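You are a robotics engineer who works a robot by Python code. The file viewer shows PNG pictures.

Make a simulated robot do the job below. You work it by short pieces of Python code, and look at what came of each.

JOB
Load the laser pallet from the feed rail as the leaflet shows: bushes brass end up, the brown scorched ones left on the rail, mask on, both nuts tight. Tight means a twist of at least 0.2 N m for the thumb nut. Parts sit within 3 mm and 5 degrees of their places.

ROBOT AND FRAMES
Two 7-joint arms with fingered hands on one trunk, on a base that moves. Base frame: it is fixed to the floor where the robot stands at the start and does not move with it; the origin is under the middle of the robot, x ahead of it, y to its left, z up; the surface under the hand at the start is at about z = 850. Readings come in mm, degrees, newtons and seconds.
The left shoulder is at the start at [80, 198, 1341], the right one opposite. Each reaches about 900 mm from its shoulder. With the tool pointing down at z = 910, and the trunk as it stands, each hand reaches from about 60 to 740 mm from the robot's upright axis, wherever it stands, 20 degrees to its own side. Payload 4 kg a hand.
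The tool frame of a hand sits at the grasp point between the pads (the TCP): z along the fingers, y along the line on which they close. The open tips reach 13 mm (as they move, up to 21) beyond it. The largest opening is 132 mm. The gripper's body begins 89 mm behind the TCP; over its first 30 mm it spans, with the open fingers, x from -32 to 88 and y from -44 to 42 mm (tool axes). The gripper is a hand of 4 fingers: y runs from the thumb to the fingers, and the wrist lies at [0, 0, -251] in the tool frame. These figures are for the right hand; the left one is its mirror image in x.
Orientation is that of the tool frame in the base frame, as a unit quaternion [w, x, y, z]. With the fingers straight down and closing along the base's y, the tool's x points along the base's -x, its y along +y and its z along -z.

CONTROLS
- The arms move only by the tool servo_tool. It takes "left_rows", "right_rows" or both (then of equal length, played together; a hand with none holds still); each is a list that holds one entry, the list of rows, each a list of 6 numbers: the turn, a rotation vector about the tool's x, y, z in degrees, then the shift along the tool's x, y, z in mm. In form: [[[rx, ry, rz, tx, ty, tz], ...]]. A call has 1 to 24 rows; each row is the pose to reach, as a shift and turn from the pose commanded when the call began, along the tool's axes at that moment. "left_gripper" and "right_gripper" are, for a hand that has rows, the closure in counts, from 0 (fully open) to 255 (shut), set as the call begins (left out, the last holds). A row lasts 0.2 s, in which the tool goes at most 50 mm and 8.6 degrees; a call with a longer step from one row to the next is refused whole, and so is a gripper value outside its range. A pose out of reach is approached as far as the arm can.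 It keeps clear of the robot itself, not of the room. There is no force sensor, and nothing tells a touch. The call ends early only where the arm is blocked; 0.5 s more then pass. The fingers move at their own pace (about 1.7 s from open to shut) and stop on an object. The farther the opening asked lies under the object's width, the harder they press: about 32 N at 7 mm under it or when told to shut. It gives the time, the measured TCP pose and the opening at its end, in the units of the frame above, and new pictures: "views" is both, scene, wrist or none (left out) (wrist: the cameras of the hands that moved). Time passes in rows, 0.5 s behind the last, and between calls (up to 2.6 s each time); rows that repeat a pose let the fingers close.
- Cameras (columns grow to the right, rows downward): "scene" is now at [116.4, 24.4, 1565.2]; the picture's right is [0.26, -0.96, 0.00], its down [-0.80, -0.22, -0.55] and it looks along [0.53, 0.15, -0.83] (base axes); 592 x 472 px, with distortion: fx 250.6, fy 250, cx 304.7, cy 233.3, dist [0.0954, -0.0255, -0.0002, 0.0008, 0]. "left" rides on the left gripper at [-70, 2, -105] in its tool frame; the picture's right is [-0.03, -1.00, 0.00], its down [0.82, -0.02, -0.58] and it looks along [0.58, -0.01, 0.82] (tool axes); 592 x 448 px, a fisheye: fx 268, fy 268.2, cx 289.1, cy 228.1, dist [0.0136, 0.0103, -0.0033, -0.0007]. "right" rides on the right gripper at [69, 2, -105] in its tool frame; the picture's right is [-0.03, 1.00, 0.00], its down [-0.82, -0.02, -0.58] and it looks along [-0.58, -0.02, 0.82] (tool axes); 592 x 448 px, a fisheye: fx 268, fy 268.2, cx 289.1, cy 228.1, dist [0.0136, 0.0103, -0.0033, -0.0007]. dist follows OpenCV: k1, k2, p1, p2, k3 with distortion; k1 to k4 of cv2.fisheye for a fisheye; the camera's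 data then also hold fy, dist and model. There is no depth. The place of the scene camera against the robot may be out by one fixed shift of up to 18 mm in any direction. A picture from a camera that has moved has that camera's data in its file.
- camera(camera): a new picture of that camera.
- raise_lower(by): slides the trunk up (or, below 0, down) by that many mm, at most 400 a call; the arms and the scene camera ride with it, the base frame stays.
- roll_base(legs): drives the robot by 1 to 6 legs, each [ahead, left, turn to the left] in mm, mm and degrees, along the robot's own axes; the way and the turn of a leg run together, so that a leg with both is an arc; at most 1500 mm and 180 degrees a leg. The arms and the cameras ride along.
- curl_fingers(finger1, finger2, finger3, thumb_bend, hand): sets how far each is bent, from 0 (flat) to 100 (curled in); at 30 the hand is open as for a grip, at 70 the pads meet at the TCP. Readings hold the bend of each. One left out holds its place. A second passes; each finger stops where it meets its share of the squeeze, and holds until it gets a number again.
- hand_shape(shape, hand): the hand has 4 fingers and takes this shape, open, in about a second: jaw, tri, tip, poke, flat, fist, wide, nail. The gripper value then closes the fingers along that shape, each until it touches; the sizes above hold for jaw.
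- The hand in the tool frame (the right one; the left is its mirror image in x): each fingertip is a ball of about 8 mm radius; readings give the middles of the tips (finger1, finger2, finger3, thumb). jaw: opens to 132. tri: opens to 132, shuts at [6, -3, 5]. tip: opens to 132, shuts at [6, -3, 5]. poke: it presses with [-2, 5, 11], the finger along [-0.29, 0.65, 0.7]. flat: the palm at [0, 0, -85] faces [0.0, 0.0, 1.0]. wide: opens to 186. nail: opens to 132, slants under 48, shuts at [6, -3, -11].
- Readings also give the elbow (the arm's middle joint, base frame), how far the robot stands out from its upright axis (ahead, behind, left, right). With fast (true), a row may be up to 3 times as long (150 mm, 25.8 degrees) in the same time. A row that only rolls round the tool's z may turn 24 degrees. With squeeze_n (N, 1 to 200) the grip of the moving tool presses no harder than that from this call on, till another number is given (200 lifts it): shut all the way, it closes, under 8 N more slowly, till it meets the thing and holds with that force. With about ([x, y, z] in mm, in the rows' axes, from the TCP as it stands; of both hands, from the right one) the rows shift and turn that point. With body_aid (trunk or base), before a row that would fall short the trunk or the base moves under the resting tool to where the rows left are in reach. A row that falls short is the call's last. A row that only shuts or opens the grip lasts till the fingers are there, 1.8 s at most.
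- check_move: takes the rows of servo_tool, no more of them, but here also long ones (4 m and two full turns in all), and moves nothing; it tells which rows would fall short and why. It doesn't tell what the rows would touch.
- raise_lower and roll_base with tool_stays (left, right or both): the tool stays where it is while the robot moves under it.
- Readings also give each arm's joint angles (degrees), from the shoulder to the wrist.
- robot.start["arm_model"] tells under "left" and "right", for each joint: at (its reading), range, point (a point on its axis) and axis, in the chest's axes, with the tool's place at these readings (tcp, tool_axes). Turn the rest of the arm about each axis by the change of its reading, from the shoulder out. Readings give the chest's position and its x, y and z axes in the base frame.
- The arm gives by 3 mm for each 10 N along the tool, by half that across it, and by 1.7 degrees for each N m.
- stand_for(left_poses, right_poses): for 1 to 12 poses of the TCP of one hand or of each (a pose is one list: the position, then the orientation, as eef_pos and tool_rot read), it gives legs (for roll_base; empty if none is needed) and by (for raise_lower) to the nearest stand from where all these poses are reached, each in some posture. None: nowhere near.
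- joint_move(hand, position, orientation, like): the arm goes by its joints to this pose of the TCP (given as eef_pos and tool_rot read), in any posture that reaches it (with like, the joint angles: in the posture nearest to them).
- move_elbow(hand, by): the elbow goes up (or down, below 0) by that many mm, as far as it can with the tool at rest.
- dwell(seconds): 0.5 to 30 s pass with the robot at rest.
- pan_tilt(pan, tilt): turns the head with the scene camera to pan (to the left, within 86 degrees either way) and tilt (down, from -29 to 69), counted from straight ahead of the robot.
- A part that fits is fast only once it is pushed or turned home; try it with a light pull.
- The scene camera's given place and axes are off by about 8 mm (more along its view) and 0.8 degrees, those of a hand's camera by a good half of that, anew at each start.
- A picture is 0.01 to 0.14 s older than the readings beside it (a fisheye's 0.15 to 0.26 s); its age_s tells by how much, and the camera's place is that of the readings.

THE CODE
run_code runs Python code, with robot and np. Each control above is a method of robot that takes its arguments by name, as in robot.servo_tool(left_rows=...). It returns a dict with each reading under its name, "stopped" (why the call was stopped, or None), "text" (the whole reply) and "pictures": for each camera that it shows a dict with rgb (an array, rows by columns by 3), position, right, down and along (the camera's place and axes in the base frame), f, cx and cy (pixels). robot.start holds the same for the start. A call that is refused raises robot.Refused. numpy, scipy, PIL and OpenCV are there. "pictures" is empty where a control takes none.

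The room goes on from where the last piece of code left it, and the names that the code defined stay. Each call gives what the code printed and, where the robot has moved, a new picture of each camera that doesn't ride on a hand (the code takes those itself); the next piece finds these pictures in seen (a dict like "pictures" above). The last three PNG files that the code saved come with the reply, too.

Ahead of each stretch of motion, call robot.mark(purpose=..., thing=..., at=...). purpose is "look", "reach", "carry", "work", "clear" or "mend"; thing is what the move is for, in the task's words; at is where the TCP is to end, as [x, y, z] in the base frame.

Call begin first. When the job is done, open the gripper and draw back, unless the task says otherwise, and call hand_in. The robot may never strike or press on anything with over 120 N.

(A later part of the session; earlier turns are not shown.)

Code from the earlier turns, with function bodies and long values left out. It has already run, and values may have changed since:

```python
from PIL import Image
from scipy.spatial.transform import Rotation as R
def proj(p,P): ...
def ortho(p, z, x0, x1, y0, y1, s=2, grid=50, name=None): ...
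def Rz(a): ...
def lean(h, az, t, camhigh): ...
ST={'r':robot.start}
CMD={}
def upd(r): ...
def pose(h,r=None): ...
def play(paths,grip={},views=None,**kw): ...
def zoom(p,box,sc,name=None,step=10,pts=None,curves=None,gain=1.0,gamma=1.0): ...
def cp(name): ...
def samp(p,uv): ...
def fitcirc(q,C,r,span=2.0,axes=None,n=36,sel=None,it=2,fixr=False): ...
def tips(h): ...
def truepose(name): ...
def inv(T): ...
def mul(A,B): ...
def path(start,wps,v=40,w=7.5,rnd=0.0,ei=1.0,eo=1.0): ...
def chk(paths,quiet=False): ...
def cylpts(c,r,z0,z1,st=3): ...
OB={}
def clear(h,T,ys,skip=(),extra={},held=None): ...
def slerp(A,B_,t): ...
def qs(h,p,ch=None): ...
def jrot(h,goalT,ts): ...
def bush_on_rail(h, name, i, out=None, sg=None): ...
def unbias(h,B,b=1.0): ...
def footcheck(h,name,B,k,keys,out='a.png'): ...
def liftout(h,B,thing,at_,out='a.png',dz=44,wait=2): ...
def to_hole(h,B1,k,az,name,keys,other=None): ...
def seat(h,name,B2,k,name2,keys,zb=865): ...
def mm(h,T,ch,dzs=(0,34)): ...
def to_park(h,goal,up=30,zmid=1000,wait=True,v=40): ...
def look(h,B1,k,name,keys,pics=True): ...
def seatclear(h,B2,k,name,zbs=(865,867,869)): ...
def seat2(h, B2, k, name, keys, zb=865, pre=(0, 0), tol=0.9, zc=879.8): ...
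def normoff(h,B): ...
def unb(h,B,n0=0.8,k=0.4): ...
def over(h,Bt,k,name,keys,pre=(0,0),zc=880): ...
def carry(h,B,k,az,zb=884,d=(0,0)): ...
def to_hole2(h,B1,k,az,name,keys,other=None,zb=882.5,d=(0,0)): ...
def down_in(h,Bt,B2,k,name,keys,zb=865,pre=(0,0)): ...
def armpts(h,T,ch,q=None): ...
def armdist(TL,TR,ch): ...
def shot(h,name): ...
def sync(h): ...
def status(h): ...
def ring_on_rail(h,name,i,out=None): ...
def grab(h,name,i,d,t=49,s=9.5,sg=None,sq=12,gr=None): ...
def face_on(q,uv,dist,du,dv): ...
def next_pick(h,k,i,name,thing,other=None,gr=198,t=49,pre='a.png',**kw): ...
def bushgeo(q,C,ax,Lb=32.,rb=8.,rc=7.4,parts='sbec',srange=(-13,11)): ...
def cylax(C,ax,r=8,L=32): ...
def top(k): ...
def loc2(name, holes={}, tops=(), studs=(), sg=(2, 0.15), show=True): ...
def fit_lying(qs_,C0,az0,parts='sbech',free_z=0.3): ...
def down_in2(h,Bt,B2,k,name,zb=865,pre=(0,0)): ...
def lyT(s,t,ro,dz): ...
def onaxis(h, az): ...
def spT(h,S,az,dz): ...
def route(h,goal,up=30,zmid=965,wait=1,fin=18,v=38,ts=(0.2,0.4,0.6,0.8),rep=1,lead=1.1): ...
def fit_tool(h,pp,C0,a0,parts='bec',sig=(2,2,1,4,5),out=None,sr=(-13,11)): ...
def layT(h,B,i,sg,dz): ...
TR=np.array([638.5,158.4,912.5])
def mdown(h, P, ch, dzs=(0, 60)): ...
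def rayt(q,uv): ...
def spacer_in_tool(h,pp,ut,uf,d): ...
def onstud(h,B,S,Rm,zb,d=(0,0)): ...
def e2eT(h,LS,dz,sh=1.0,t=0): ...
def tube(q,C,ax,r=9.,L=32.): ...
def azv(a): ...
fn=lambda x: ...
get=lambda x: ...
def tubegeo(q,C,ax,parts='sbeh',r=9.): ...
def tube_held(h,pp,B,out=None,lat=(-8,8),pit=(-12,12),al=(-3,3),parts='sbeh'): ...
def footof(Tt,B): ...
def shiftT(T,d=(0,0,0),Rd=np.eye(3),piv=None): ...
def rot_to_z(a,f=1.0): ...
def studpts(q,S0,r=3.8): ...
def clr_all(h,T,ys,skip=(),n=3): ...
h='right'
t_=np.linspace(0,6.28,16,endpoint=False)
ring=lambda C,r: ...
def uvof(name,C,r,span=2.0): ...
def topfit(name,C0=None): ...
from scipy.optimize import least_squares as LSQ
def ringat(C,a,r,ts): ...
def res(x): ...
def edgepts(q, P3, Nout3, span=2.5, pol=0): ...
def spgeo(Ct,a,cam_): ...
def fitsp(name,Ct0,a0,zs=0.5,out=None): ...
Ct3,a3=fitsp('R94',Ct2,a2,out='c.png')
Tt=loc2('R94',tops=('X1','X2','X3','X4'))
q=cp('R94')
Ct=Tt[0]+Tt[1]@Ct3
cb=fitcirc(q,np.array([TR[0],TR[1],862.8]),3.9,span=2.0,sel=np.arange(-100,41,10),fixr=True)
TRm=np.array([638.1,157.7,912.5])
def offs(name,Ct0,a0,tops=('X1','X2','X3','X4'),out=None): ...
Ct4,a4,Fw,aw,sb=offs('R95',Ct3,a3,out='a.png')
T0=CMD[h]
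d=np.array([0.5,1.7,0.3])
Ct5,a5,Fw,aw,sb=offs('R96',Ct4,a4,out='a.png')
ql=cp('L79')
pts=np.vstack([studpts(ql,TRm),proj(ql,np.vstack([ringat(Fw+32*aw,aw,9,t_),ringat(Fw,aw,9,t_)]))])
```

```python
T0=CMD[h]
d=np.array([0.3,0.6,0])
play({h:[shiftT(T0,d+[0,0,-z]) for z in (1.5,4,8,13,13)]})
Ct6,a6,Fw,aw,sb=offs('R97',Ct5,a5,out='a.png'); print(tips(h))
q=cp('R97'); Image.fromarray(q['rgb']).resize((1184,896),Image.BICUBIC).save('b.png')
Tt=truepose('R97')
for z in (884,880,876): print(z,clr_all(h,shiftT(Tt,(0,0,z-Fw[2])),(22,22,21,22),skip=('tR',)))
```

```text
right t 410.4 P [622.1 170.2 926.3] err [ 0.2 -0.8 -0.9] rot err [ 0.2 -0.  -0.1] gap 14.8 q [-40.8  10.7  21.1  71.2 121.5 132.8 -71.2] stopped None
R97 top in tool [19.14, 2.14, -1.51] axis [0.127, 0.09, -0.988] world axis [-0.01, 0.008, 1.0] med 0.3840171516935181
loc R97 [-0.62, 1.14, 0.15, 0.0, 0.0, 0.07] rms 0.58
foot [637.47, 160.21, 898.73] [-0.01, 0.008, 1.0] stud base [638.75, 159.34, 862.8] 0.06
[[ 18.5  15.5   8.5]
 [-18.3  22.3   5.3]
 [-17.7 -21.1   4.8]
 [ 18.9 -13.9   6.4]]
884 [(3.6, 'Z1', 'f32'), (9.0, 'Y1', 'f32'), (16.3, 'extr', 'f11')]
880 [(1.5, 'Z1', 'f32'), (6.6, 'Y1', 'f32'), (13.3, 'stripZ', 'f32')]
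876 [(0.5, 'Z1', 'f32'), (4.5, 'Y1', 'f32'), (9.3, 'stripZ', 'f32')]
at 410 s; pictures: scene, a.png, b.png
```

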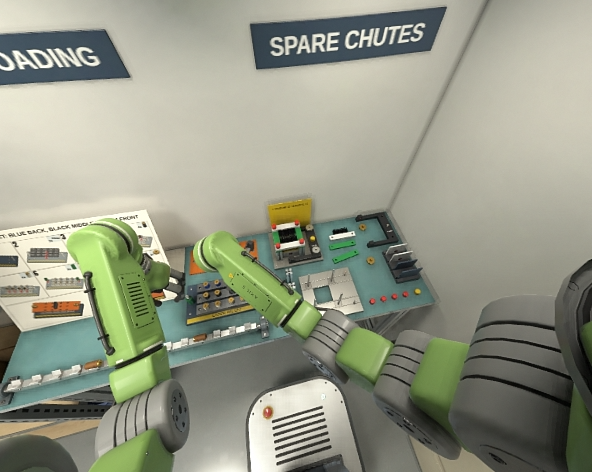

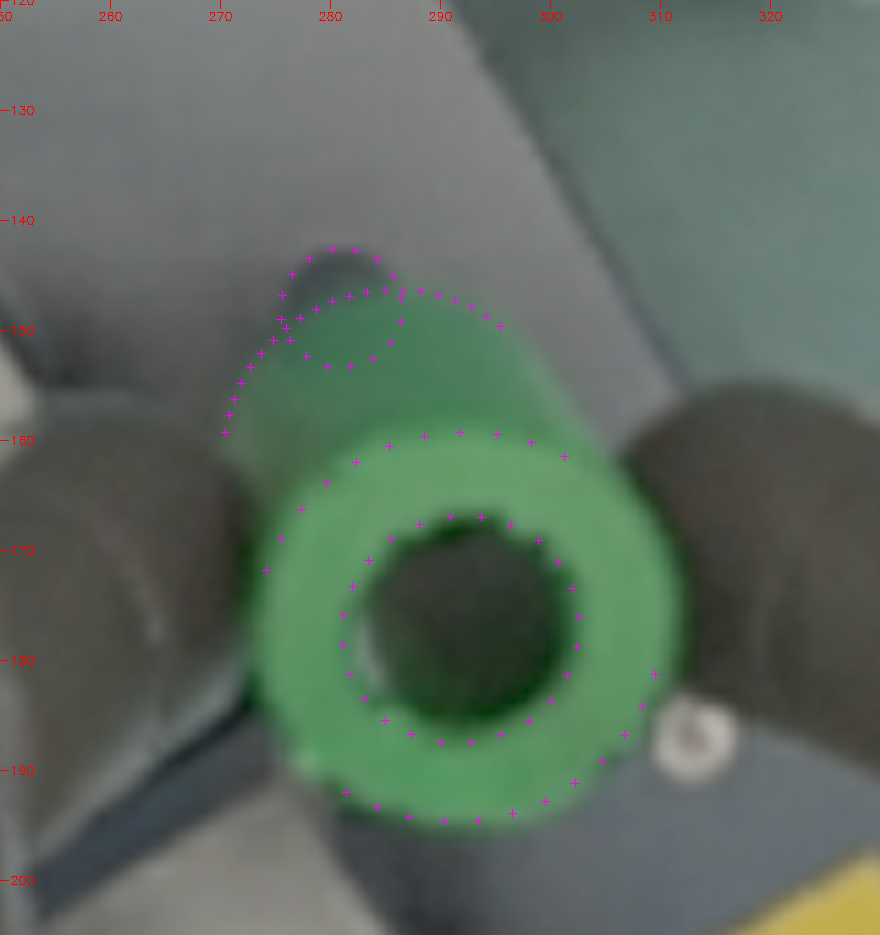

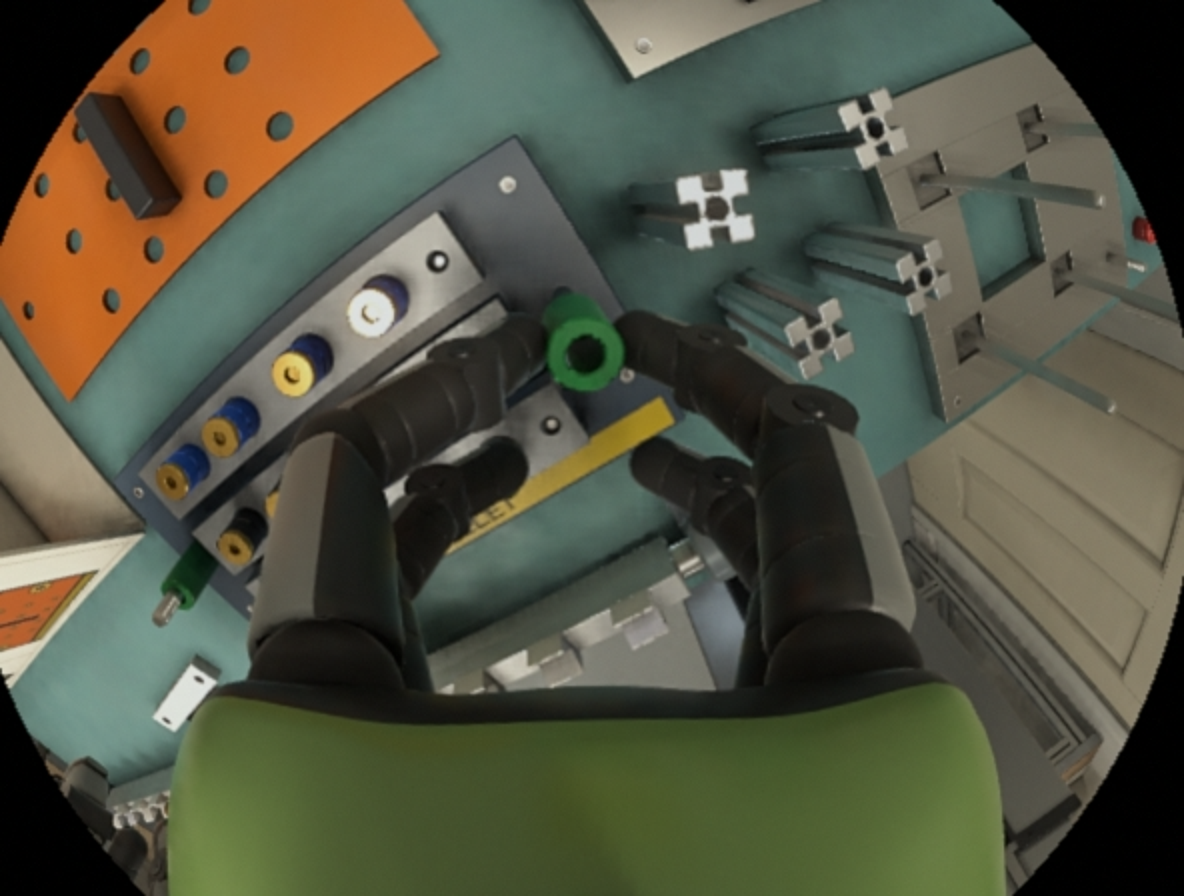

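```python
T0=CMD[h]
d=np.array([0.7,-0.8,0])
play({h:[shiftT(T0,d+[0,0,-z]) for z in (4,10,15,17,17)]})
print(tips(h))
shot(h,'R98')
robot.mark(purpose='clear',thing='second green spacer',at=[623,169,960])
T0=CMD[h]
play({h:[T0,T0]},grip={h:203})
shot(h,'R99'); shot('left','L80')
q=cp('R99'); Image.fromarray(q['rgb']).resize((1184,896),Image.BICUBIC).save('a.png')
zoom(cp('L80'),(20,130,140,230),9,'b.png',gamma=0.7); print(tips(h))
```

```text
right t 411.5 P [623.4 168.4 910.7] err [ 0.8 -1.8  0.5] rot err [ 0.1  0.1 -0.3] gap 14.8 q [-40.6  11.6  18.5  70.3 124.4 128.5 -68.1] stopped None
[[ 18.5  15.5   8.5]
 [-18.3  22.3   5.3]
 [-17.7 -21.1   4.8]
 [ 18.9 -13.9   6.4]]
right t 413.2 P [623.1 169.3 909.3] err [ 0.5 -0.9 -0.9] rot err [ 0.2 -0.  -0.3] gap 27.2 q [-40.6  11.5  18.4  70.4 124.5 128.2 -68. ] stopped None
[[ 17.7  21.6   4.4]
 [-17.6  21.    5. ]
 [-18.1 -20.4   4.4]
 [ 18.1 -21.    4.7]]
at 413 s; pictures: scene, a.png, b.png
```

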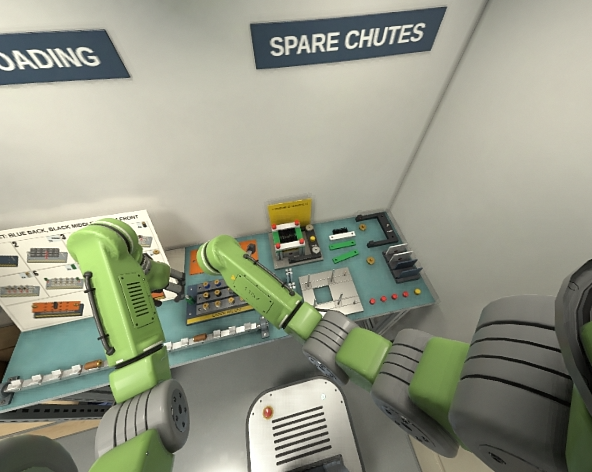

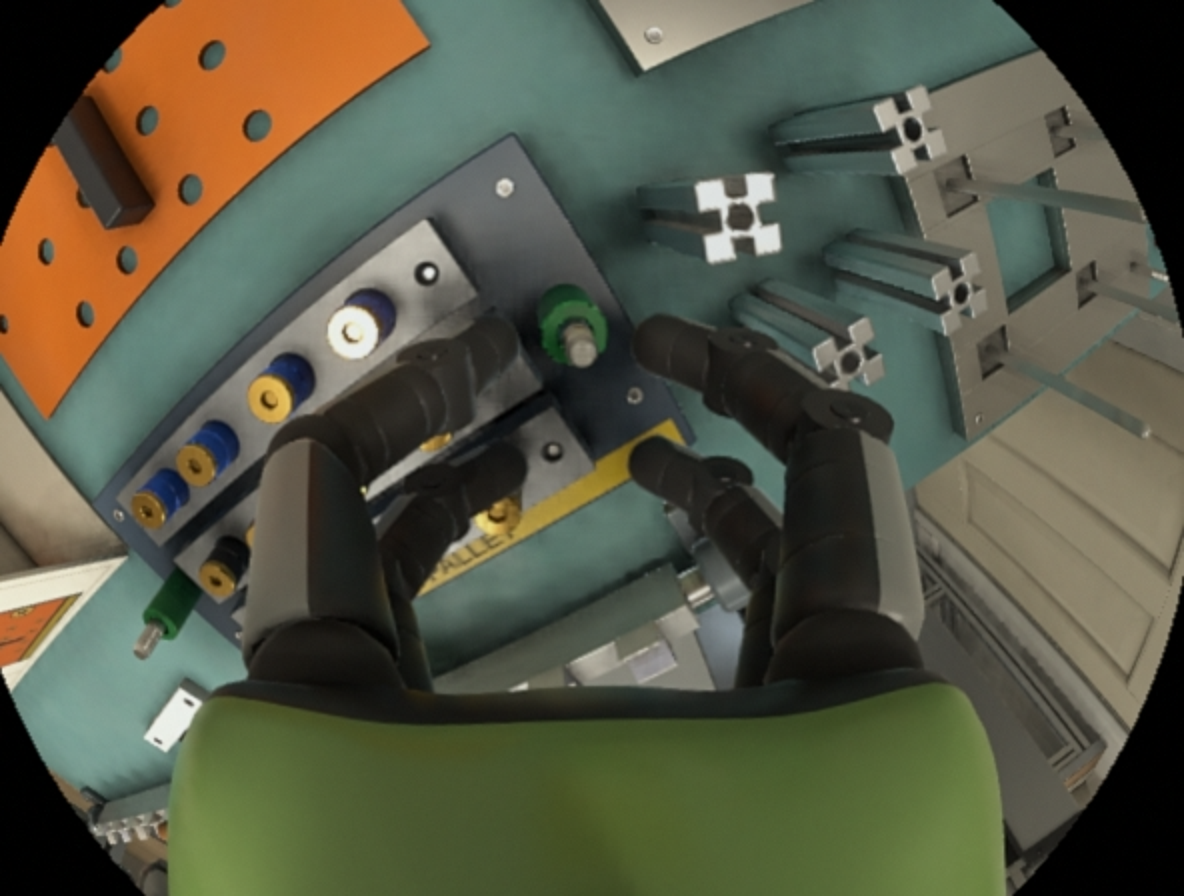

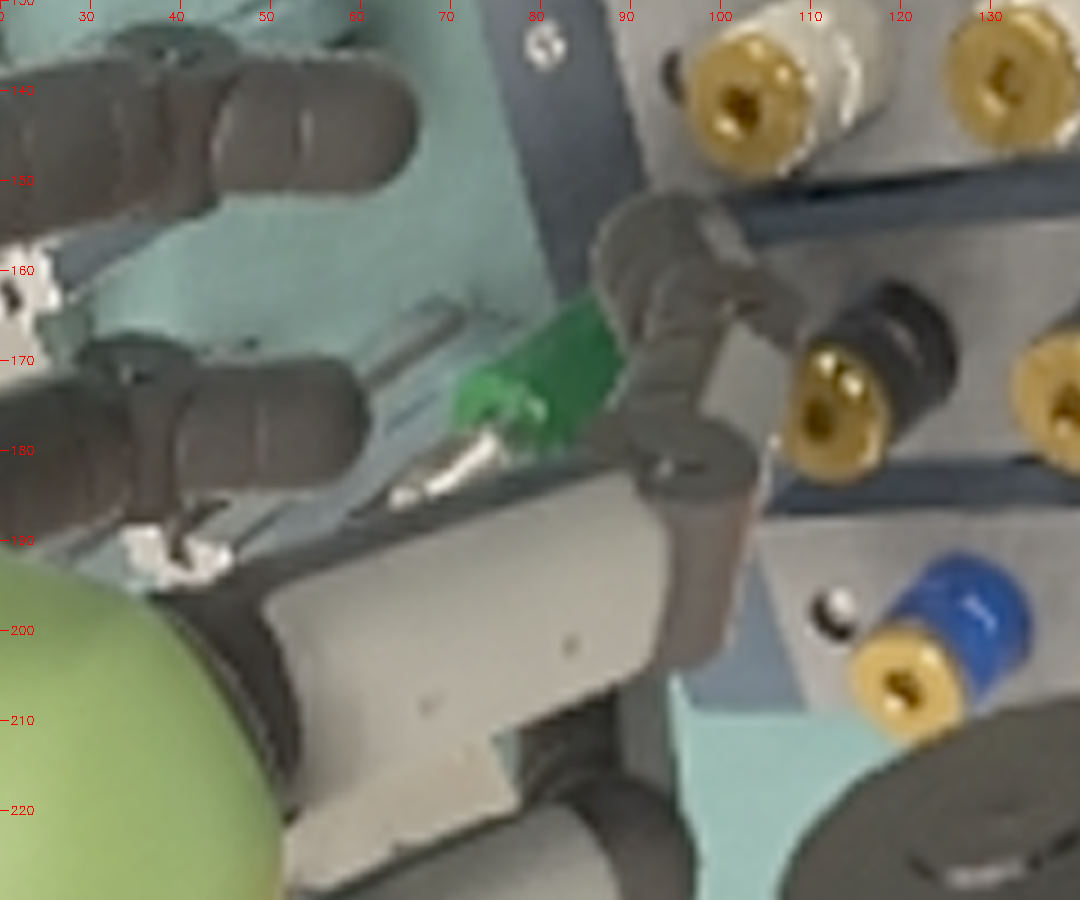

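```python
ortho(cp('R94'),852,720,850,130,390,s=4,grid=20,name='a.png')
ortho(cp('L72'),852,720,850,130,390,s=4,grid=20,name='t.png')
A_=np.array(Image.open('a.png')); B_=np.array(Image.open('t.png')); Image.fromarray(np.vstack([A_,B_])).save('a.png')
zoom(cp('R94'),(45,40,125,120),8,'t.png',gamma=0.55); A_=np.array(Image.open('t.png'))
zoom(cp('L72'),(45,85,125,165),8,'t.png',gamma=0.55); B_=np.array(Image.open('t.png'))
Image.fromarray(np.hstack([A_,B_])).save('t.png')
print(cp('R94')['position'],cp('L72')['position'])
```

```text
[ 677.8  151.9 1077.8] [563.3 288.5 991.4]
at 413 s; pictures: a.png, t.png
```

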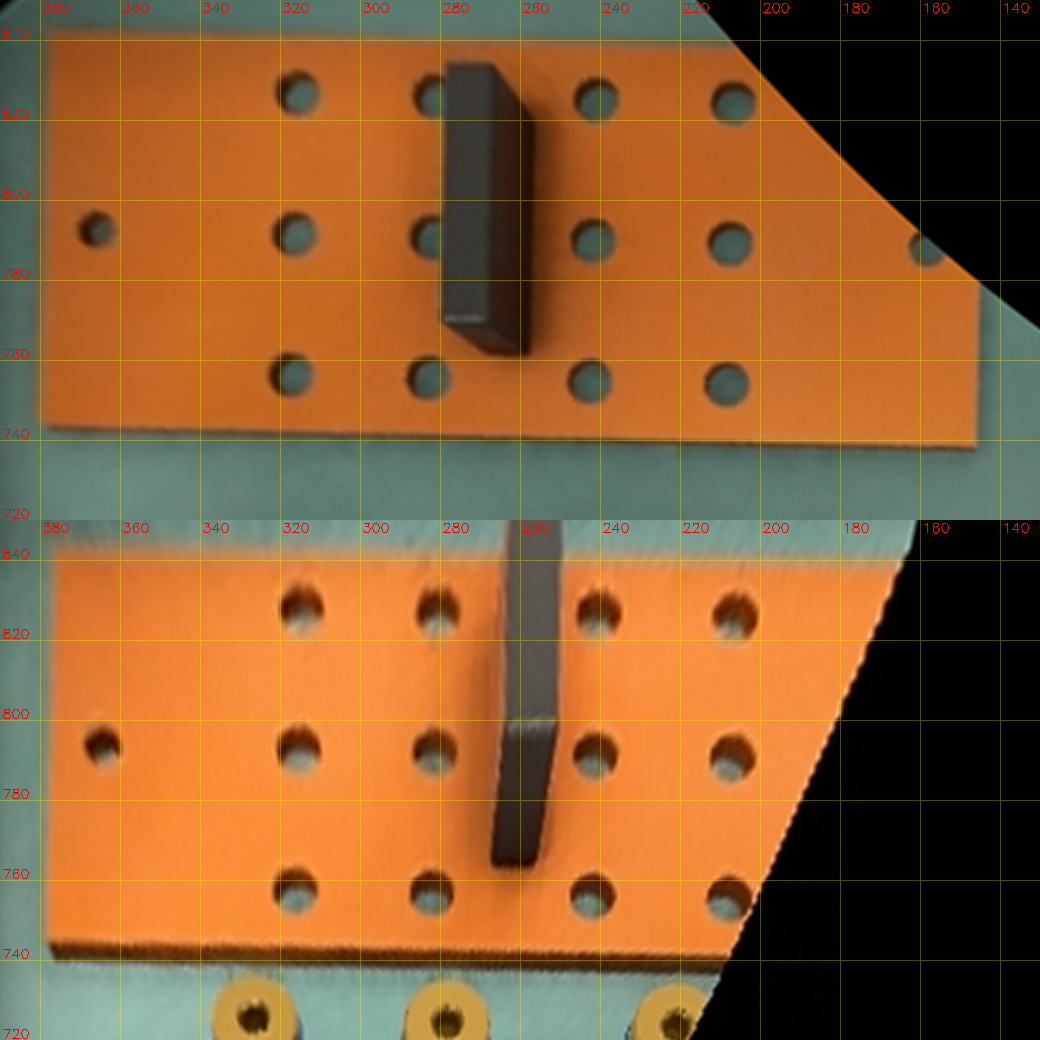

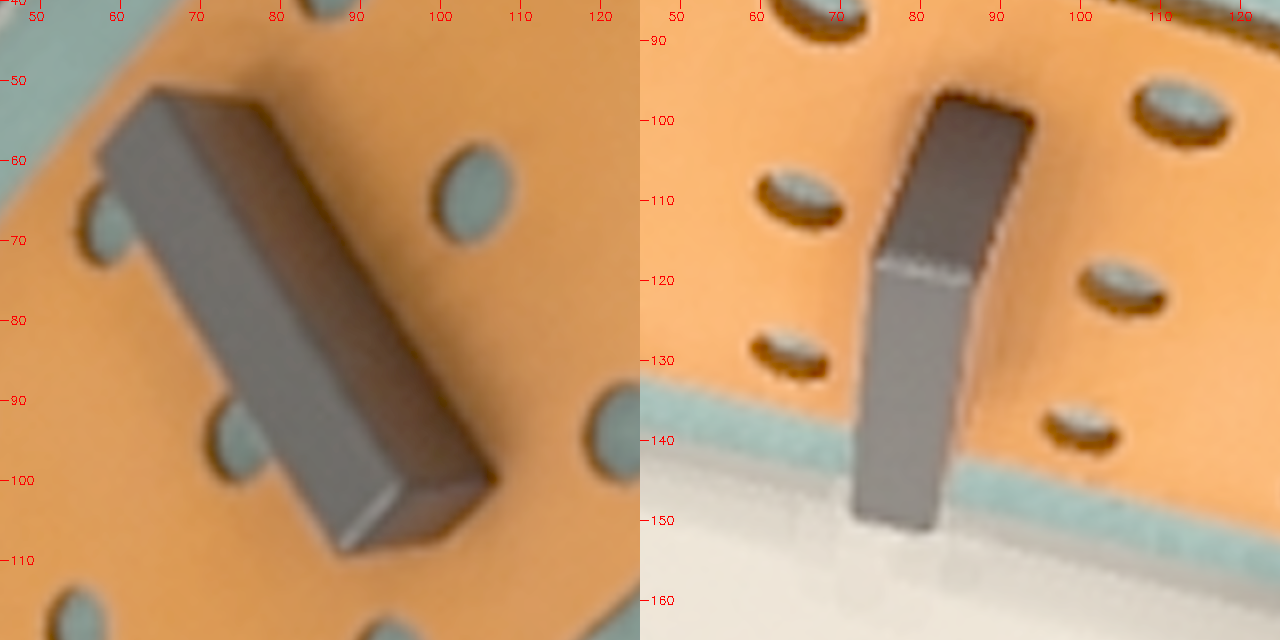

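```python
def mgeo(x):
    cx,cy,yaw,zt,hl,hw,hh=x
    M=Rz(yaw); o=np.array([cx,cy,zt])
    return lambda u,v,w:o+M@np.array([u,v,w])
obs=[('R94',(1,1,1),(57,59.5)),('R94',(1,-1,1),(64,51.2)),('R94',(-1,-1,1),(95,100.3)),('R94',(-1,1,1),(87.3,108.8)),('R94',(1,-1,0),(77.5,53)),('R94',(-1,-1,0),(107,100)),('R94',(-1,1,0),(100,107)),
('L72',(-1,-1,1),(74.3,117.3)),('L72',(-1,1,1),(86.6,120)),('L72',(1,-1,1),(71.5,149.7)),('L72',(1,1,1),(81.8,151.3)),('L72',(-1,-1,0),(82.7,96)),('L72',(-1,1,0),(94.5,99.5))]
def f(x):
    g=mgeo(x); return np.r_[np.concatenate([proj(cp(n),g(s[0]*x[4],s[1]*x[5],s[2]*x[6])[None])[0]-np.array(uv) for n,s,uv in obs]),(x[3]-852.7)*2,(x[2]+1.25)*3]
s=LSQ(f,[790,262,-1.25,852.7,29,5.5,22]); print(s.x.round(2).tolist(),np.abs(s.fun).max())
q=cp('R94')
for C,r in (((792.5,366),4.6),((788,158.4),4.6),((756.3,317),5.5),((753.6,208.3),5.5),((826.7,315.7),5.5),((824,206.7),5.5),((755.5,283),5.5),((754.6,242.4),5.5),((789.6,241.8),5.5),((791.3,316.4),5.5),((789,207.5),5.5)):
    c=fitcirc(q,np.array([C[0],C[1],852.7]),r,span=1.5); print(C,c[0].round(2).tolist(),round(c[1],2),round(c[2],2))
ch=np.array(ST['r']['chest position'],float); print(ch)
for cz in (1432,1400,1370,1340):
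    c_=np.array([ch[0],ch[1],cz])
    print(cz,'L mask',mm('left',(np.array([790,262,868.]),lean('left',180,5,False)),c_,(0,60)),'L place',mm('left',(np.array([639,261,912.]),lean('left',180,5,False)),c_,(0,40)),'Lnow',mm('left',pose('left'),c_,(0,)),
      'nutB',mm('right',(np.array([797,-268,862.]),lean('right',180,2,False)),c_,(0,60)),'nutA',mm('right',(np.array([650,-244,862.]),lean('right',270,0,False)),c_,(0,60)),'tR',mdown('right',[638.5,158.4,912],c_,(0,30)),'tL',mdown('right',[640.5,363.7,912],c_,(0,30)))
```

```text
[790.2, 261.58, -1.18, 853.04, 28.69, 5.08, 20.76] 0.6782869276039492
(792.5, 366) [792.21, 365.12, 852.7] 4.48 0.09
(788, 158.4) [787.76, 157.96, 852.7] 4.75 0.07
(756.3, 317) [756.0, 316.63, 852.7] 5.51 0.08
(753.6, 208.3) [753.62, 208.1, 852.7] 5.61 0.07
(826.7, 315.7) [826.15, 315.06, 852.7] 5.52 0.09
(824, 206.7) [823.67, 206.48, 852.7] 5.57 0.07
(755.5, 283) [755.22, 282.4, 852.7] 5.55 0.1
(754.6, 242.4) [754.35, 242.24, 852.7] 5.62 0.07
(789.6, 241.8) [789.44, 241.41, 852.7] 5.61 0.08
(791.3, 316.4) [791.07, 315.78, 852.7] 5.5 0.06
(789, 207.5) [788.64, 207.25, 852.7] 5.63 0.11
[ 178.8  113.1 1431.7]
1432 L mask 13 L place 29 Lnow 23 nutB 5 nutA 22 tR 27 tL -1
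1400 L mask 19 L place 32 Lnow 17 nutB 12 nutA 27 tR 30 tL 15
1370 L mask 21 L place 26 Lnow 10 nutB 16 nutA 29 tR 29 tL 20
1340 L mask 26 L place 19 Lnow 0 nutB 20 nutA 23 tR 23 tL 24
at 413 s; pictures: none, as the robot has not moved
```

```python
MC=np.array([789.9,261.55,852.8]); MY=-1.23
NA=np.array([650.3,-243.7,859.7])
OB['sp2']=cylpts(TRm[:2],9,863,895,3)
RL=Rz(MY)@lean('left',180,5,False)
LH=(np.array([MC[0]-2,MC[1],905+55.]),RL)
RN=lean('right',285,0,False)
RH=(np.array([NA[0],NA[1],900+55.]),RN)
T0=CMD['right']
pr=path(T0,[(T0[0]+[0,0,30],T0[1]),(T0[0]+[0,-30,70],T0[1]),(np.array([622.,20,995]),slerp(T0[1],RN,0.4)),(np.array([640.,-150,990]),slerp(T0[1],RN,0.85)),RH],v=44,w=7.5,rnd=1.0,ei=1.2,eo=1.5)
sync('left'); T0=CMD['left']
pl=path(T0,[(np.array([660.,305,995]),slerp(T0[1],RL,0.4)),(np.array([740.,268,978]),RL),LH],v=32,w=7.5,rnd=1.0,ei=1.2,eo=1.5)
pl=[T0]*4+pl
n=max(len(pl),len(pr)); pl+=[pl[-1]]*(n-len(pl)); pr+=[pr[-1]]*(n-len(pr))
for A_,B_ in zip(pl,pr): print(A_[0].round(0),clear('left',A_,(23,)*4),B_[0].round(0),clear('right',B_,(21,)*4),armdist(A_,B_,ch))
chk({'left':pl,'right':pr}); qs('left',pl,ch); qs('right',pr,ch)
print(clr_all('left',shiftT(LH,(0,0,-55)),(23,)*4),clr_all('right',shiftT(RH,(0,0,-55)),(21,)*4),clr_all('right',shiftT(RH,(0,0,-93)),(21,)*4))
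```

```text
[617. 380. 999.] (80.8, 'leaflet', 'f32') [623. 170. 928.] (13.3, 'tR', 'f12') 173
[617. 380. 999.] (80.8, 'leaflet', 'f32') [623. 150. 960.] (35.0, 'tR', 'th2') 188
[617. 380. 999.] (80.8, 'leaflet', 'f32') [622. 119. 979.] (47.8, 'sample', 'th2') 220
[617. 380. 999.] (80.8, 'leaflet', 'f32') [622.  79. 988.] (39.4, 'sample', 'th1') 263
[623. 368. 999.] (74.7, 'leaflet', 'f32') [623.  38. 992.] (41.1, 'sample', 'th1') 298
[638. 342. 997.] (66.4, 'leaflet', 'f32') [625.  -3. 994.] (40.5, 'sample', 'th1') 321
[655. 317. 995.] (60.8, 'leaflet', 'f31') [629. -44. 993.] (36.9, 'sample', 'th2') 343
[677. 298. 991.] (58.2, 'leaflet', 'f30') [633. -85. 992.] (33.0, 'sample', 'th2') 371
[704. 285. 986.] (54.9, 'leaflet', 'f30') [ 638. -126.  989.] (37.9, 'sample', 'f31') 393
[732. 273. 979.] (61.4, 'leaflet', 'f30') [ 642. -166.  982.] (53.5, 'sample', 'f31') 389
[760. 266. 970.] (39.1, 'wall', 'wr1') [ 646. -205.  969.] (83.4, 'rack', 'f12') 388
[784. 262. 962.] (15.5, 'wall', 'wr1') [ 650. -238.  957.] (50.7, 'rack', 'f12') 388
[788. 262. 960.] (11.6, 'wall', 'wr1') [ 650. -244.  955.] (45.3, 'rack', 'f12') 389
13 rows: every row is in reach
margins [23, 23, 23, 23, 24, 25, 27, 28, 30, 31, 32, 26, 26] q5 [126, 126, 128, 131, 137] q7 [24, 24, 36, 44, 52]
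margins [36, 36, 30, 27, 24, 23, 24, 24, 24, 29, 29, 30, 30] q5 [127, 120, 121, 128, 133] q7 [-64, -75, -80, -81, -83]
[(11.3, 'wall', 'wr1'), (14.5, 'mask', 'f12'), (41.7, 'table', 'th2')] [(26.1, 'rack', 'f11'), (33.5, 'brk', 'th2'), (34.1, 'bars', 'f32')] [(0.2, 'table', 'f32'), (1.1, 'bars', 'f32'), (7.4, 'brk', 'th1')]
at 413 s; pictures: scene
```

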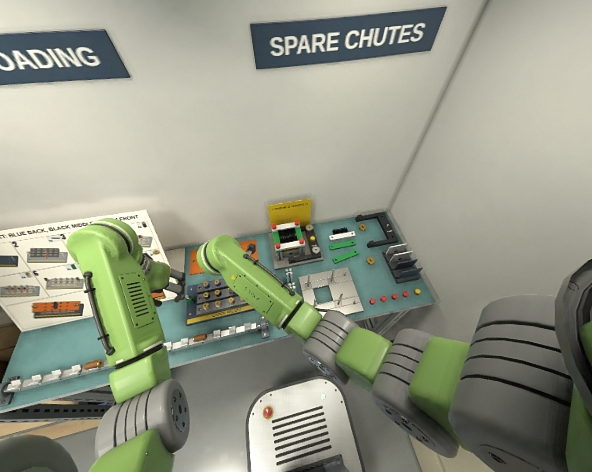

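```python
robot.mark(purpose='reach',thing='orange mask',at=[790,262,869])
play({'left':pl,'right':pr})
print(ST['r']['chest position'],ST['r']['stands out'])
r=robot.raise_lower(by=-55); upd(r); print(r['stopped'],r['chest position'],r['left_eef_pos'],r['right_eef_pos'],r['stands out'],r['robot x, y, heading'])
sync('left'); sync('right')
shot('left','L81'); shot('right','R100')
Image.fromarray(cp('L81')['rgb']).resize((1184,896),Image.BICUBIC).save('a.png')
Image.fromarray(cp('R100')['rgb']).resize((1184,896),Image.BICUBIC).save('b.png')
```

```text
left t 416.9 P [787.7 260.2 960.4] err [-0.2 -1.4  0.4] rot err [0.2 0.2 0.2] gap 28.4 q [ -4.8  21.6  21.5  60.  137.6 121.6  52.5] stopped None
right t 416.9 P [ 650.  -246.1  955.1] err [-0.3 -2.4  0.1] rot err [ 0.1  0.1 -0.2] gap 27.9 q [ 21.4  -0.4  34.5  73.9 127.6 138.2 -89.5] stopped None
[178.9, 111.5, 1433.4] [647.0, 275.0, 275.0, 447.0]
None [178.0, 111.2, 1378.8] [788.2, 259.9, 906.2] [648.6, -246.5, 900.9] [648.0, 275.0, 275.0, 447.0] [177.0, 110.3, -0.5]
at 418 s; pictures: scene, a.png, b.png
```

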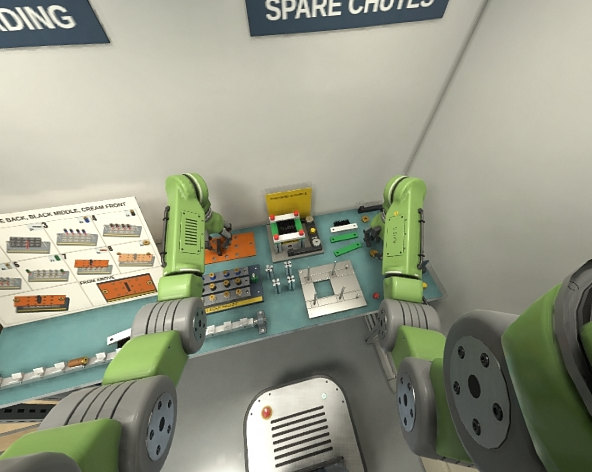

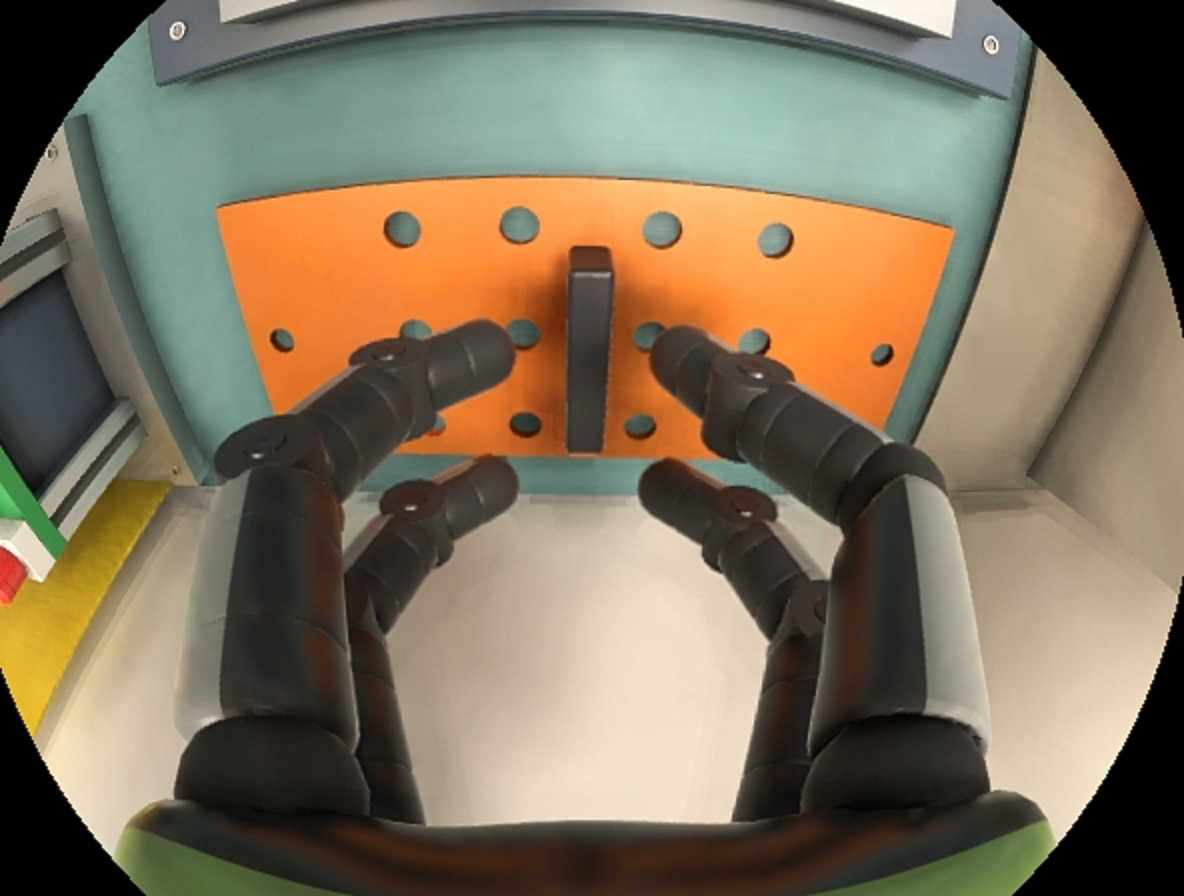

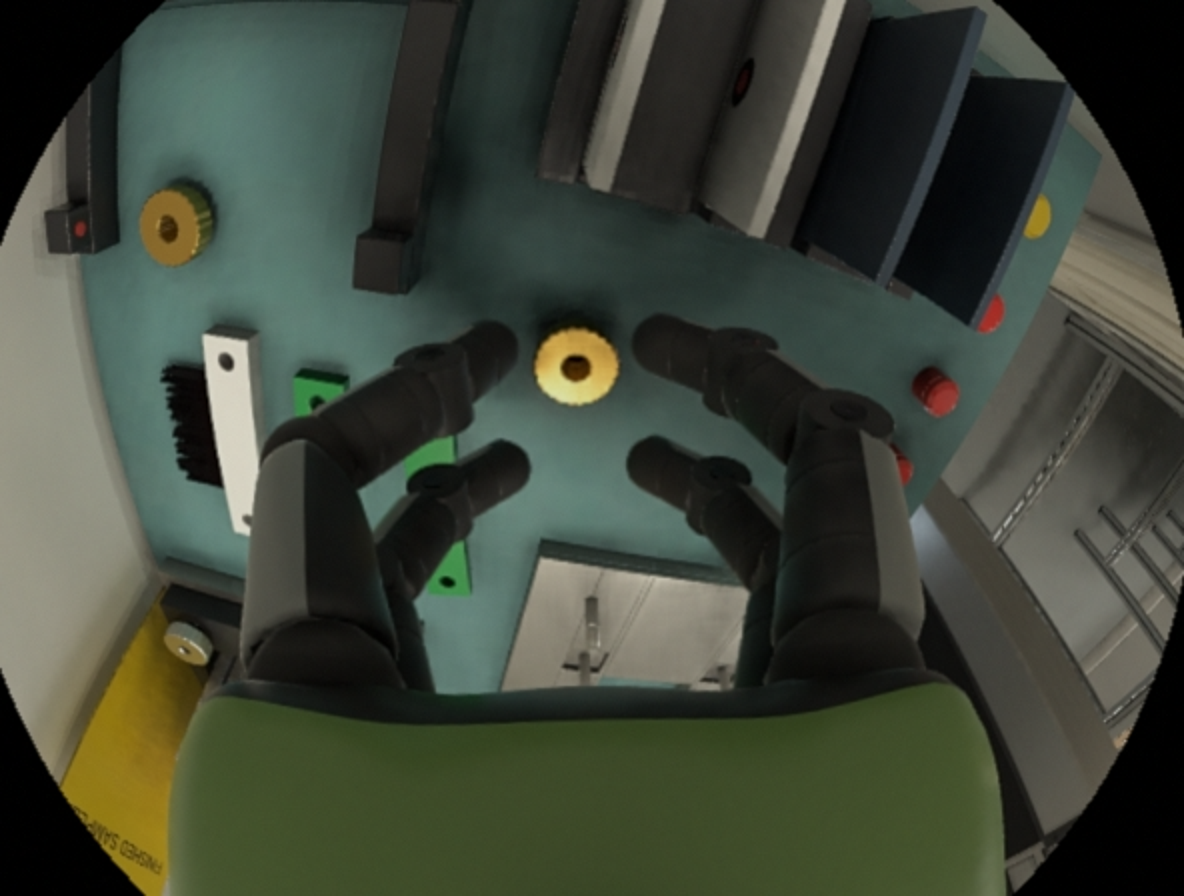

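```python
MH=[(u,v,5.5) for u in (-35,0,35) for v in (-54,-20,20,54)]+[(0,-103,4.5),(0,103,4.5)]
def maskgeo():
    P=[];N=[];I=[]
    for i,(u,v,r) in enumerate(MH):
        a=np.radians(np.arange(0,360,20)); n=np.c_[np.cos(a),np.sin(a),0*a]
        P.append(np.array([u,v,0])+r*n); N.append(-n); I+= [i]*len(a)
    for s in (-1,1):
        v=np.arange(-110,111,8.); P.append(np.c_[0*v+50*s,v,0*v]); N.append(np.c_[0*v+s,0*v,0*v]); I+=[20+s]*len(v)
        u=np.arange(-46,47,6.); P.append(np.c_[u,0*u+116*s,0*u]); N.append(np.c_[0*u,0*u+s,0*u]); I+=[24+s]*len(u)
    return np.vstack(P),np.vstack(N),np.array(I)
MP,MN,MI=maskgeo()
def fitmask(name,T0,sig=(3,3,3,2,2,2),out=None,spans=(5,3,1.5,1.5),box=(60,60,530,260)):
    q=cp(name); x=np.zeros(6)
    TT=lambda x:(T0[0]+x[:3],R.from_rotvec(x[3:],degrees=True).as_matrix()@T0[1])
    for span in spans:
        T=TT(x); P3=T[0]+MP@T[1].T; N3=MN@T[1].T
        uv=proj(q,P3); un=proj(q,P3+0.3*N3)-uv; un/=np.linalg.norm(un,axis=1)[:,None]+1e-12
        s=np.linspace(-span-1.5,span+1.5,61); E=[];ok=[]
        for u,n in zip(uv,un):
            if not(5<u[0]<586 and 5<u[1]<442): E.append(u); ok.append(False); continue
            v=samp(q,u+s[:,None]*n).astype(float); g=-np.gradient(v[:,0],s); g=np.convolve(g,np.ones(5)/5,'same')
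            m=np.abs(s)<=span; i=np.argmax(np.where(m,g,-9)); j=max(0,i-int(1.3/(s[1]-s[0])))
            org=v[j,0]>1.35*v[j,1] and v[j,0]>110
            E.append(u+s[i]*n); ok.append(bool(org and g[i]>15 and abs(s[i])<span-0.1))
        E=np.array(E); ok=np.array(ok)
        def f(x):
            T=TT(x); return np.r_[((proj(q,T[0]+MP[ok]@T[1].T)-E[ok])*un[ok]).sum(1)/0.4,x/np.array(sig)]
        s_=LSQ(f,x,loss='cauchy',f_scale=1.2); x=s_.x
    T=TT(x); rr=s_.fun[:-6]*0.4
    print(name,'mask',T[0].round(2).tolist(),'rot',R.from_matrix(T[1]).as_rotvec(degrees=True).round(2).tolist(),'n',ok.sum(),'med',np.median(np.abs(rr)).round(2),'edges',[(k,rr[MI[ok]==k].mean().round(2)) for k in (19,21,23,25) if (MI[ok]==k).any()])
    if out: zoom(q,box,3,out,step=40,pts=proj(q,T[0]+MP[ok]@T[1].T))
    return T
TM=fitmask('L81',(MC,Rz(MY)),sig=(3,3,1.5,0.3,0.3,2),out='a.png')
P_,R_=truepose('L81'); print('mask centre in tool',(R_.T@(TM[0]-P_)).round(2).tolist(), R.from_matrix(R_.T@TM[1]).as_euler('zyx',degrees=True).round(2).tolist(), tips('left'))
```

```text
L81 mask [788.98, 261.9, 852.28] rot [-0.07, 0.16, -1.19] n 234 med 0.2 edges [(21, 0.75), (23, -0.1), (25, -0.1)]
mask centre in tool [-3.32, -1.99, 53.24] [-0.14, 4.97, 179.75] [[-18.   22.5   6.5]
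 [ 18.   22.6   5.1]
 [ 17.8 -22.6   5.4]
 [-17.9 -23.8   5.9]]
at 418 s; pictures: a.png
```

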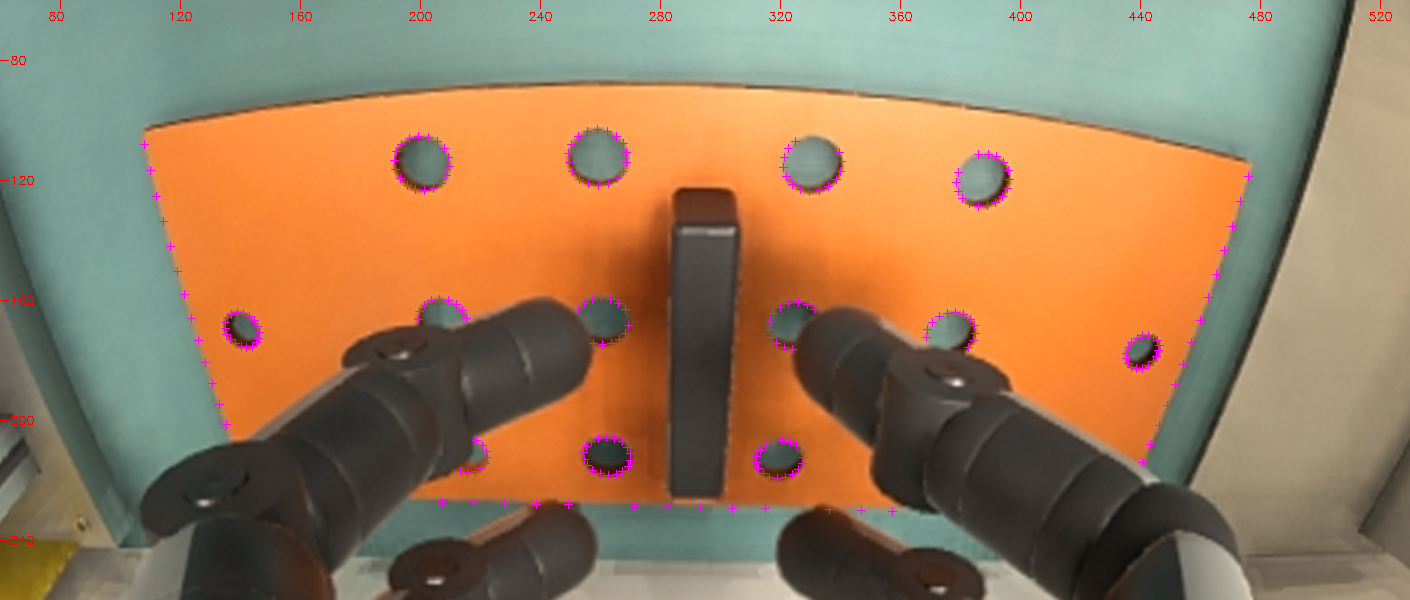

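```python
h='left'
MP[MI==19,0]=-48.5; MP[MI==21,0]=48.5
P_,R_=truepose('L81')
d=TM[0]+[-0.4,0,18.3]-P_; print(d)
T0=CMD[h]
g=(T0[0]+d,RL)
p=path(T0,[(T0[0]+d*[1,1,0.6],RL),g],v=16,eo=2.0,rnd=0.5)+[g,g]
play({h:p},squeeze_n=24)
shot(h,'L82')
TM=fitmask('L82',TM,sig=(3,3,1.5,0.3,0.3,2),out='a.png',box=(60,60,530,300))
P_,R_=truepose('L82'); print('mask centre in tool',(R_.T@(TM[0]-P_)).round(2).tolist(), R.from_matrix(R_.T@TM[1]).as_euler('zyx',degrees=True).round(2).tolist()); print(((P_+tips(h)@R_.T-TM[0])@TM[1]).round(1))
```

```text
[  0.8   2.1 -35. ]
left t 420.4 P [788.9 260.4 870.5] err [-0.1 -1.6 -0.7] rot err [ 0.3 -0.1  0.1] gap 28.6 q [ -4.7  23.7  15.2  58.8 142.3 113.1  57.1] stopped None
L82 mask [788.96, 261.13, 852.6] rot [0.05, -0.3, -1.27] n 210 med 0.3 edges [(19, -0.73), (21, -0.21), (23, -0.06), (25, 0.03)]
mask centre in tool [-0.49, -0.1, 17.36] [-0.15, 4.76, 179.82]
[[-18.8 -23.8  10.7]
 [ 17.5 -22.7  13.7]
 [ 17.2  22.5  13.5]
 [-18.4  23.6  10.1]]
at 420 s; pictures: scene, a.png
```

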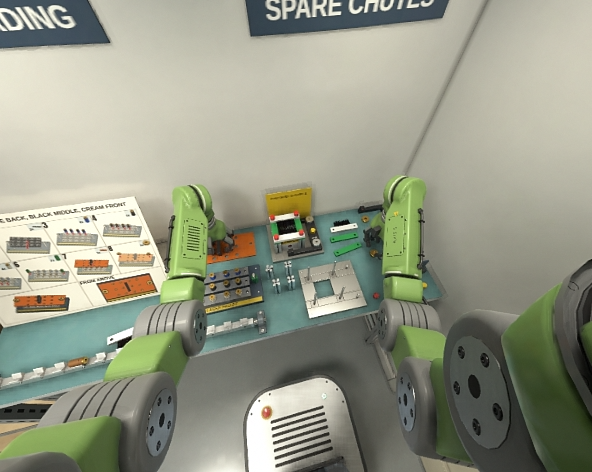

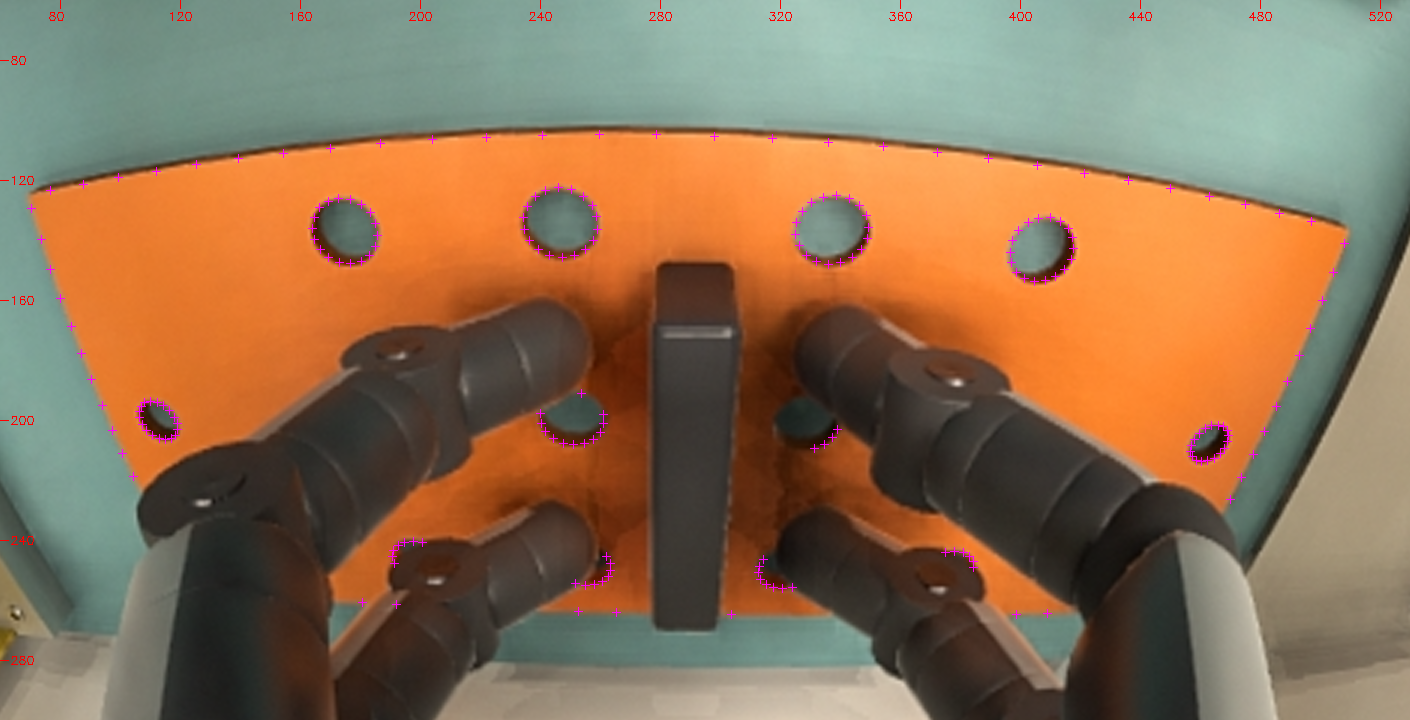

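```python
robot.mark(purpose='carry',thing='orange mask',at=[639,261,916])
T0=CMD[h]
play({h:[T0]},grip={h:255}); print(tips(h))
play({h:[shiftT(T0,(0,0,2)),shiftT(T0,(-0.5,0,6)),shiftT(T0,(-1.5,0,12)),shiftT(T0,(-2.5,0,16)),shiftT(T0,(-2.5,0,16)),shiftT(T0,(-2.5,0,16))]}); print(tips(h))
Min=mul(inv(truepose('L82')),TM)
shot(h,'L83')
TM=fitmask('L83',mul(truepose('L83'),Min),sig=(3,3,3,3,3,3),out='a.png',box=(60,60,530,300),spans=(8,5,3,1.5,1.5))
Min=mul(inv(truepose('L83')),TM); print(Min[0].round(2).tolist(),R.from_matrix(Min[1]).as_euler('zyx',degrees=True).round(2).tolist())
```

```text
left t 422.7 P [789.  260.3 870.3] err [ 0.  -1.7 -0.9] rot err [0.3 0.1 0.1] gap 7.7 q [ -4.8  23.7  15.2  58.8 142.3 113.1  57.1] stopped None
[[-17.9  11.2   5.4]
 [ 18.5  10.9   4.6]
 [ 17.5 -10.2   4.5]
 [-17.8  -9.9   5.4]]
left t 424.4 P [786.3 260.  887.7] err [-0.2 -2.   0.5] rot err [ 0.3 -0.1  0.1] gap 8.0 q [ -4.8  22.3  17.6  60.7 140.1 117.3  55. ] stopped None
[[-17.2  11.6   5.3]
 [ 18.5  10.9   4.6]
 [ 17.5 -10.2   4.5]
 [-17.9  -9.4   3.8]]
L83 mask [787.0, 258.95, 869.56] rot [-0.02, -0.57, -0.84] n 204 med 0.2 edges [(19, -0.71), (21, 0.15), (23, -0.02), (25, 0.03)]
[-0.31, 0.63, 16.97] [0.35, 4.49, 179.8]
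at 424 s; pictures: scene, a.png
```

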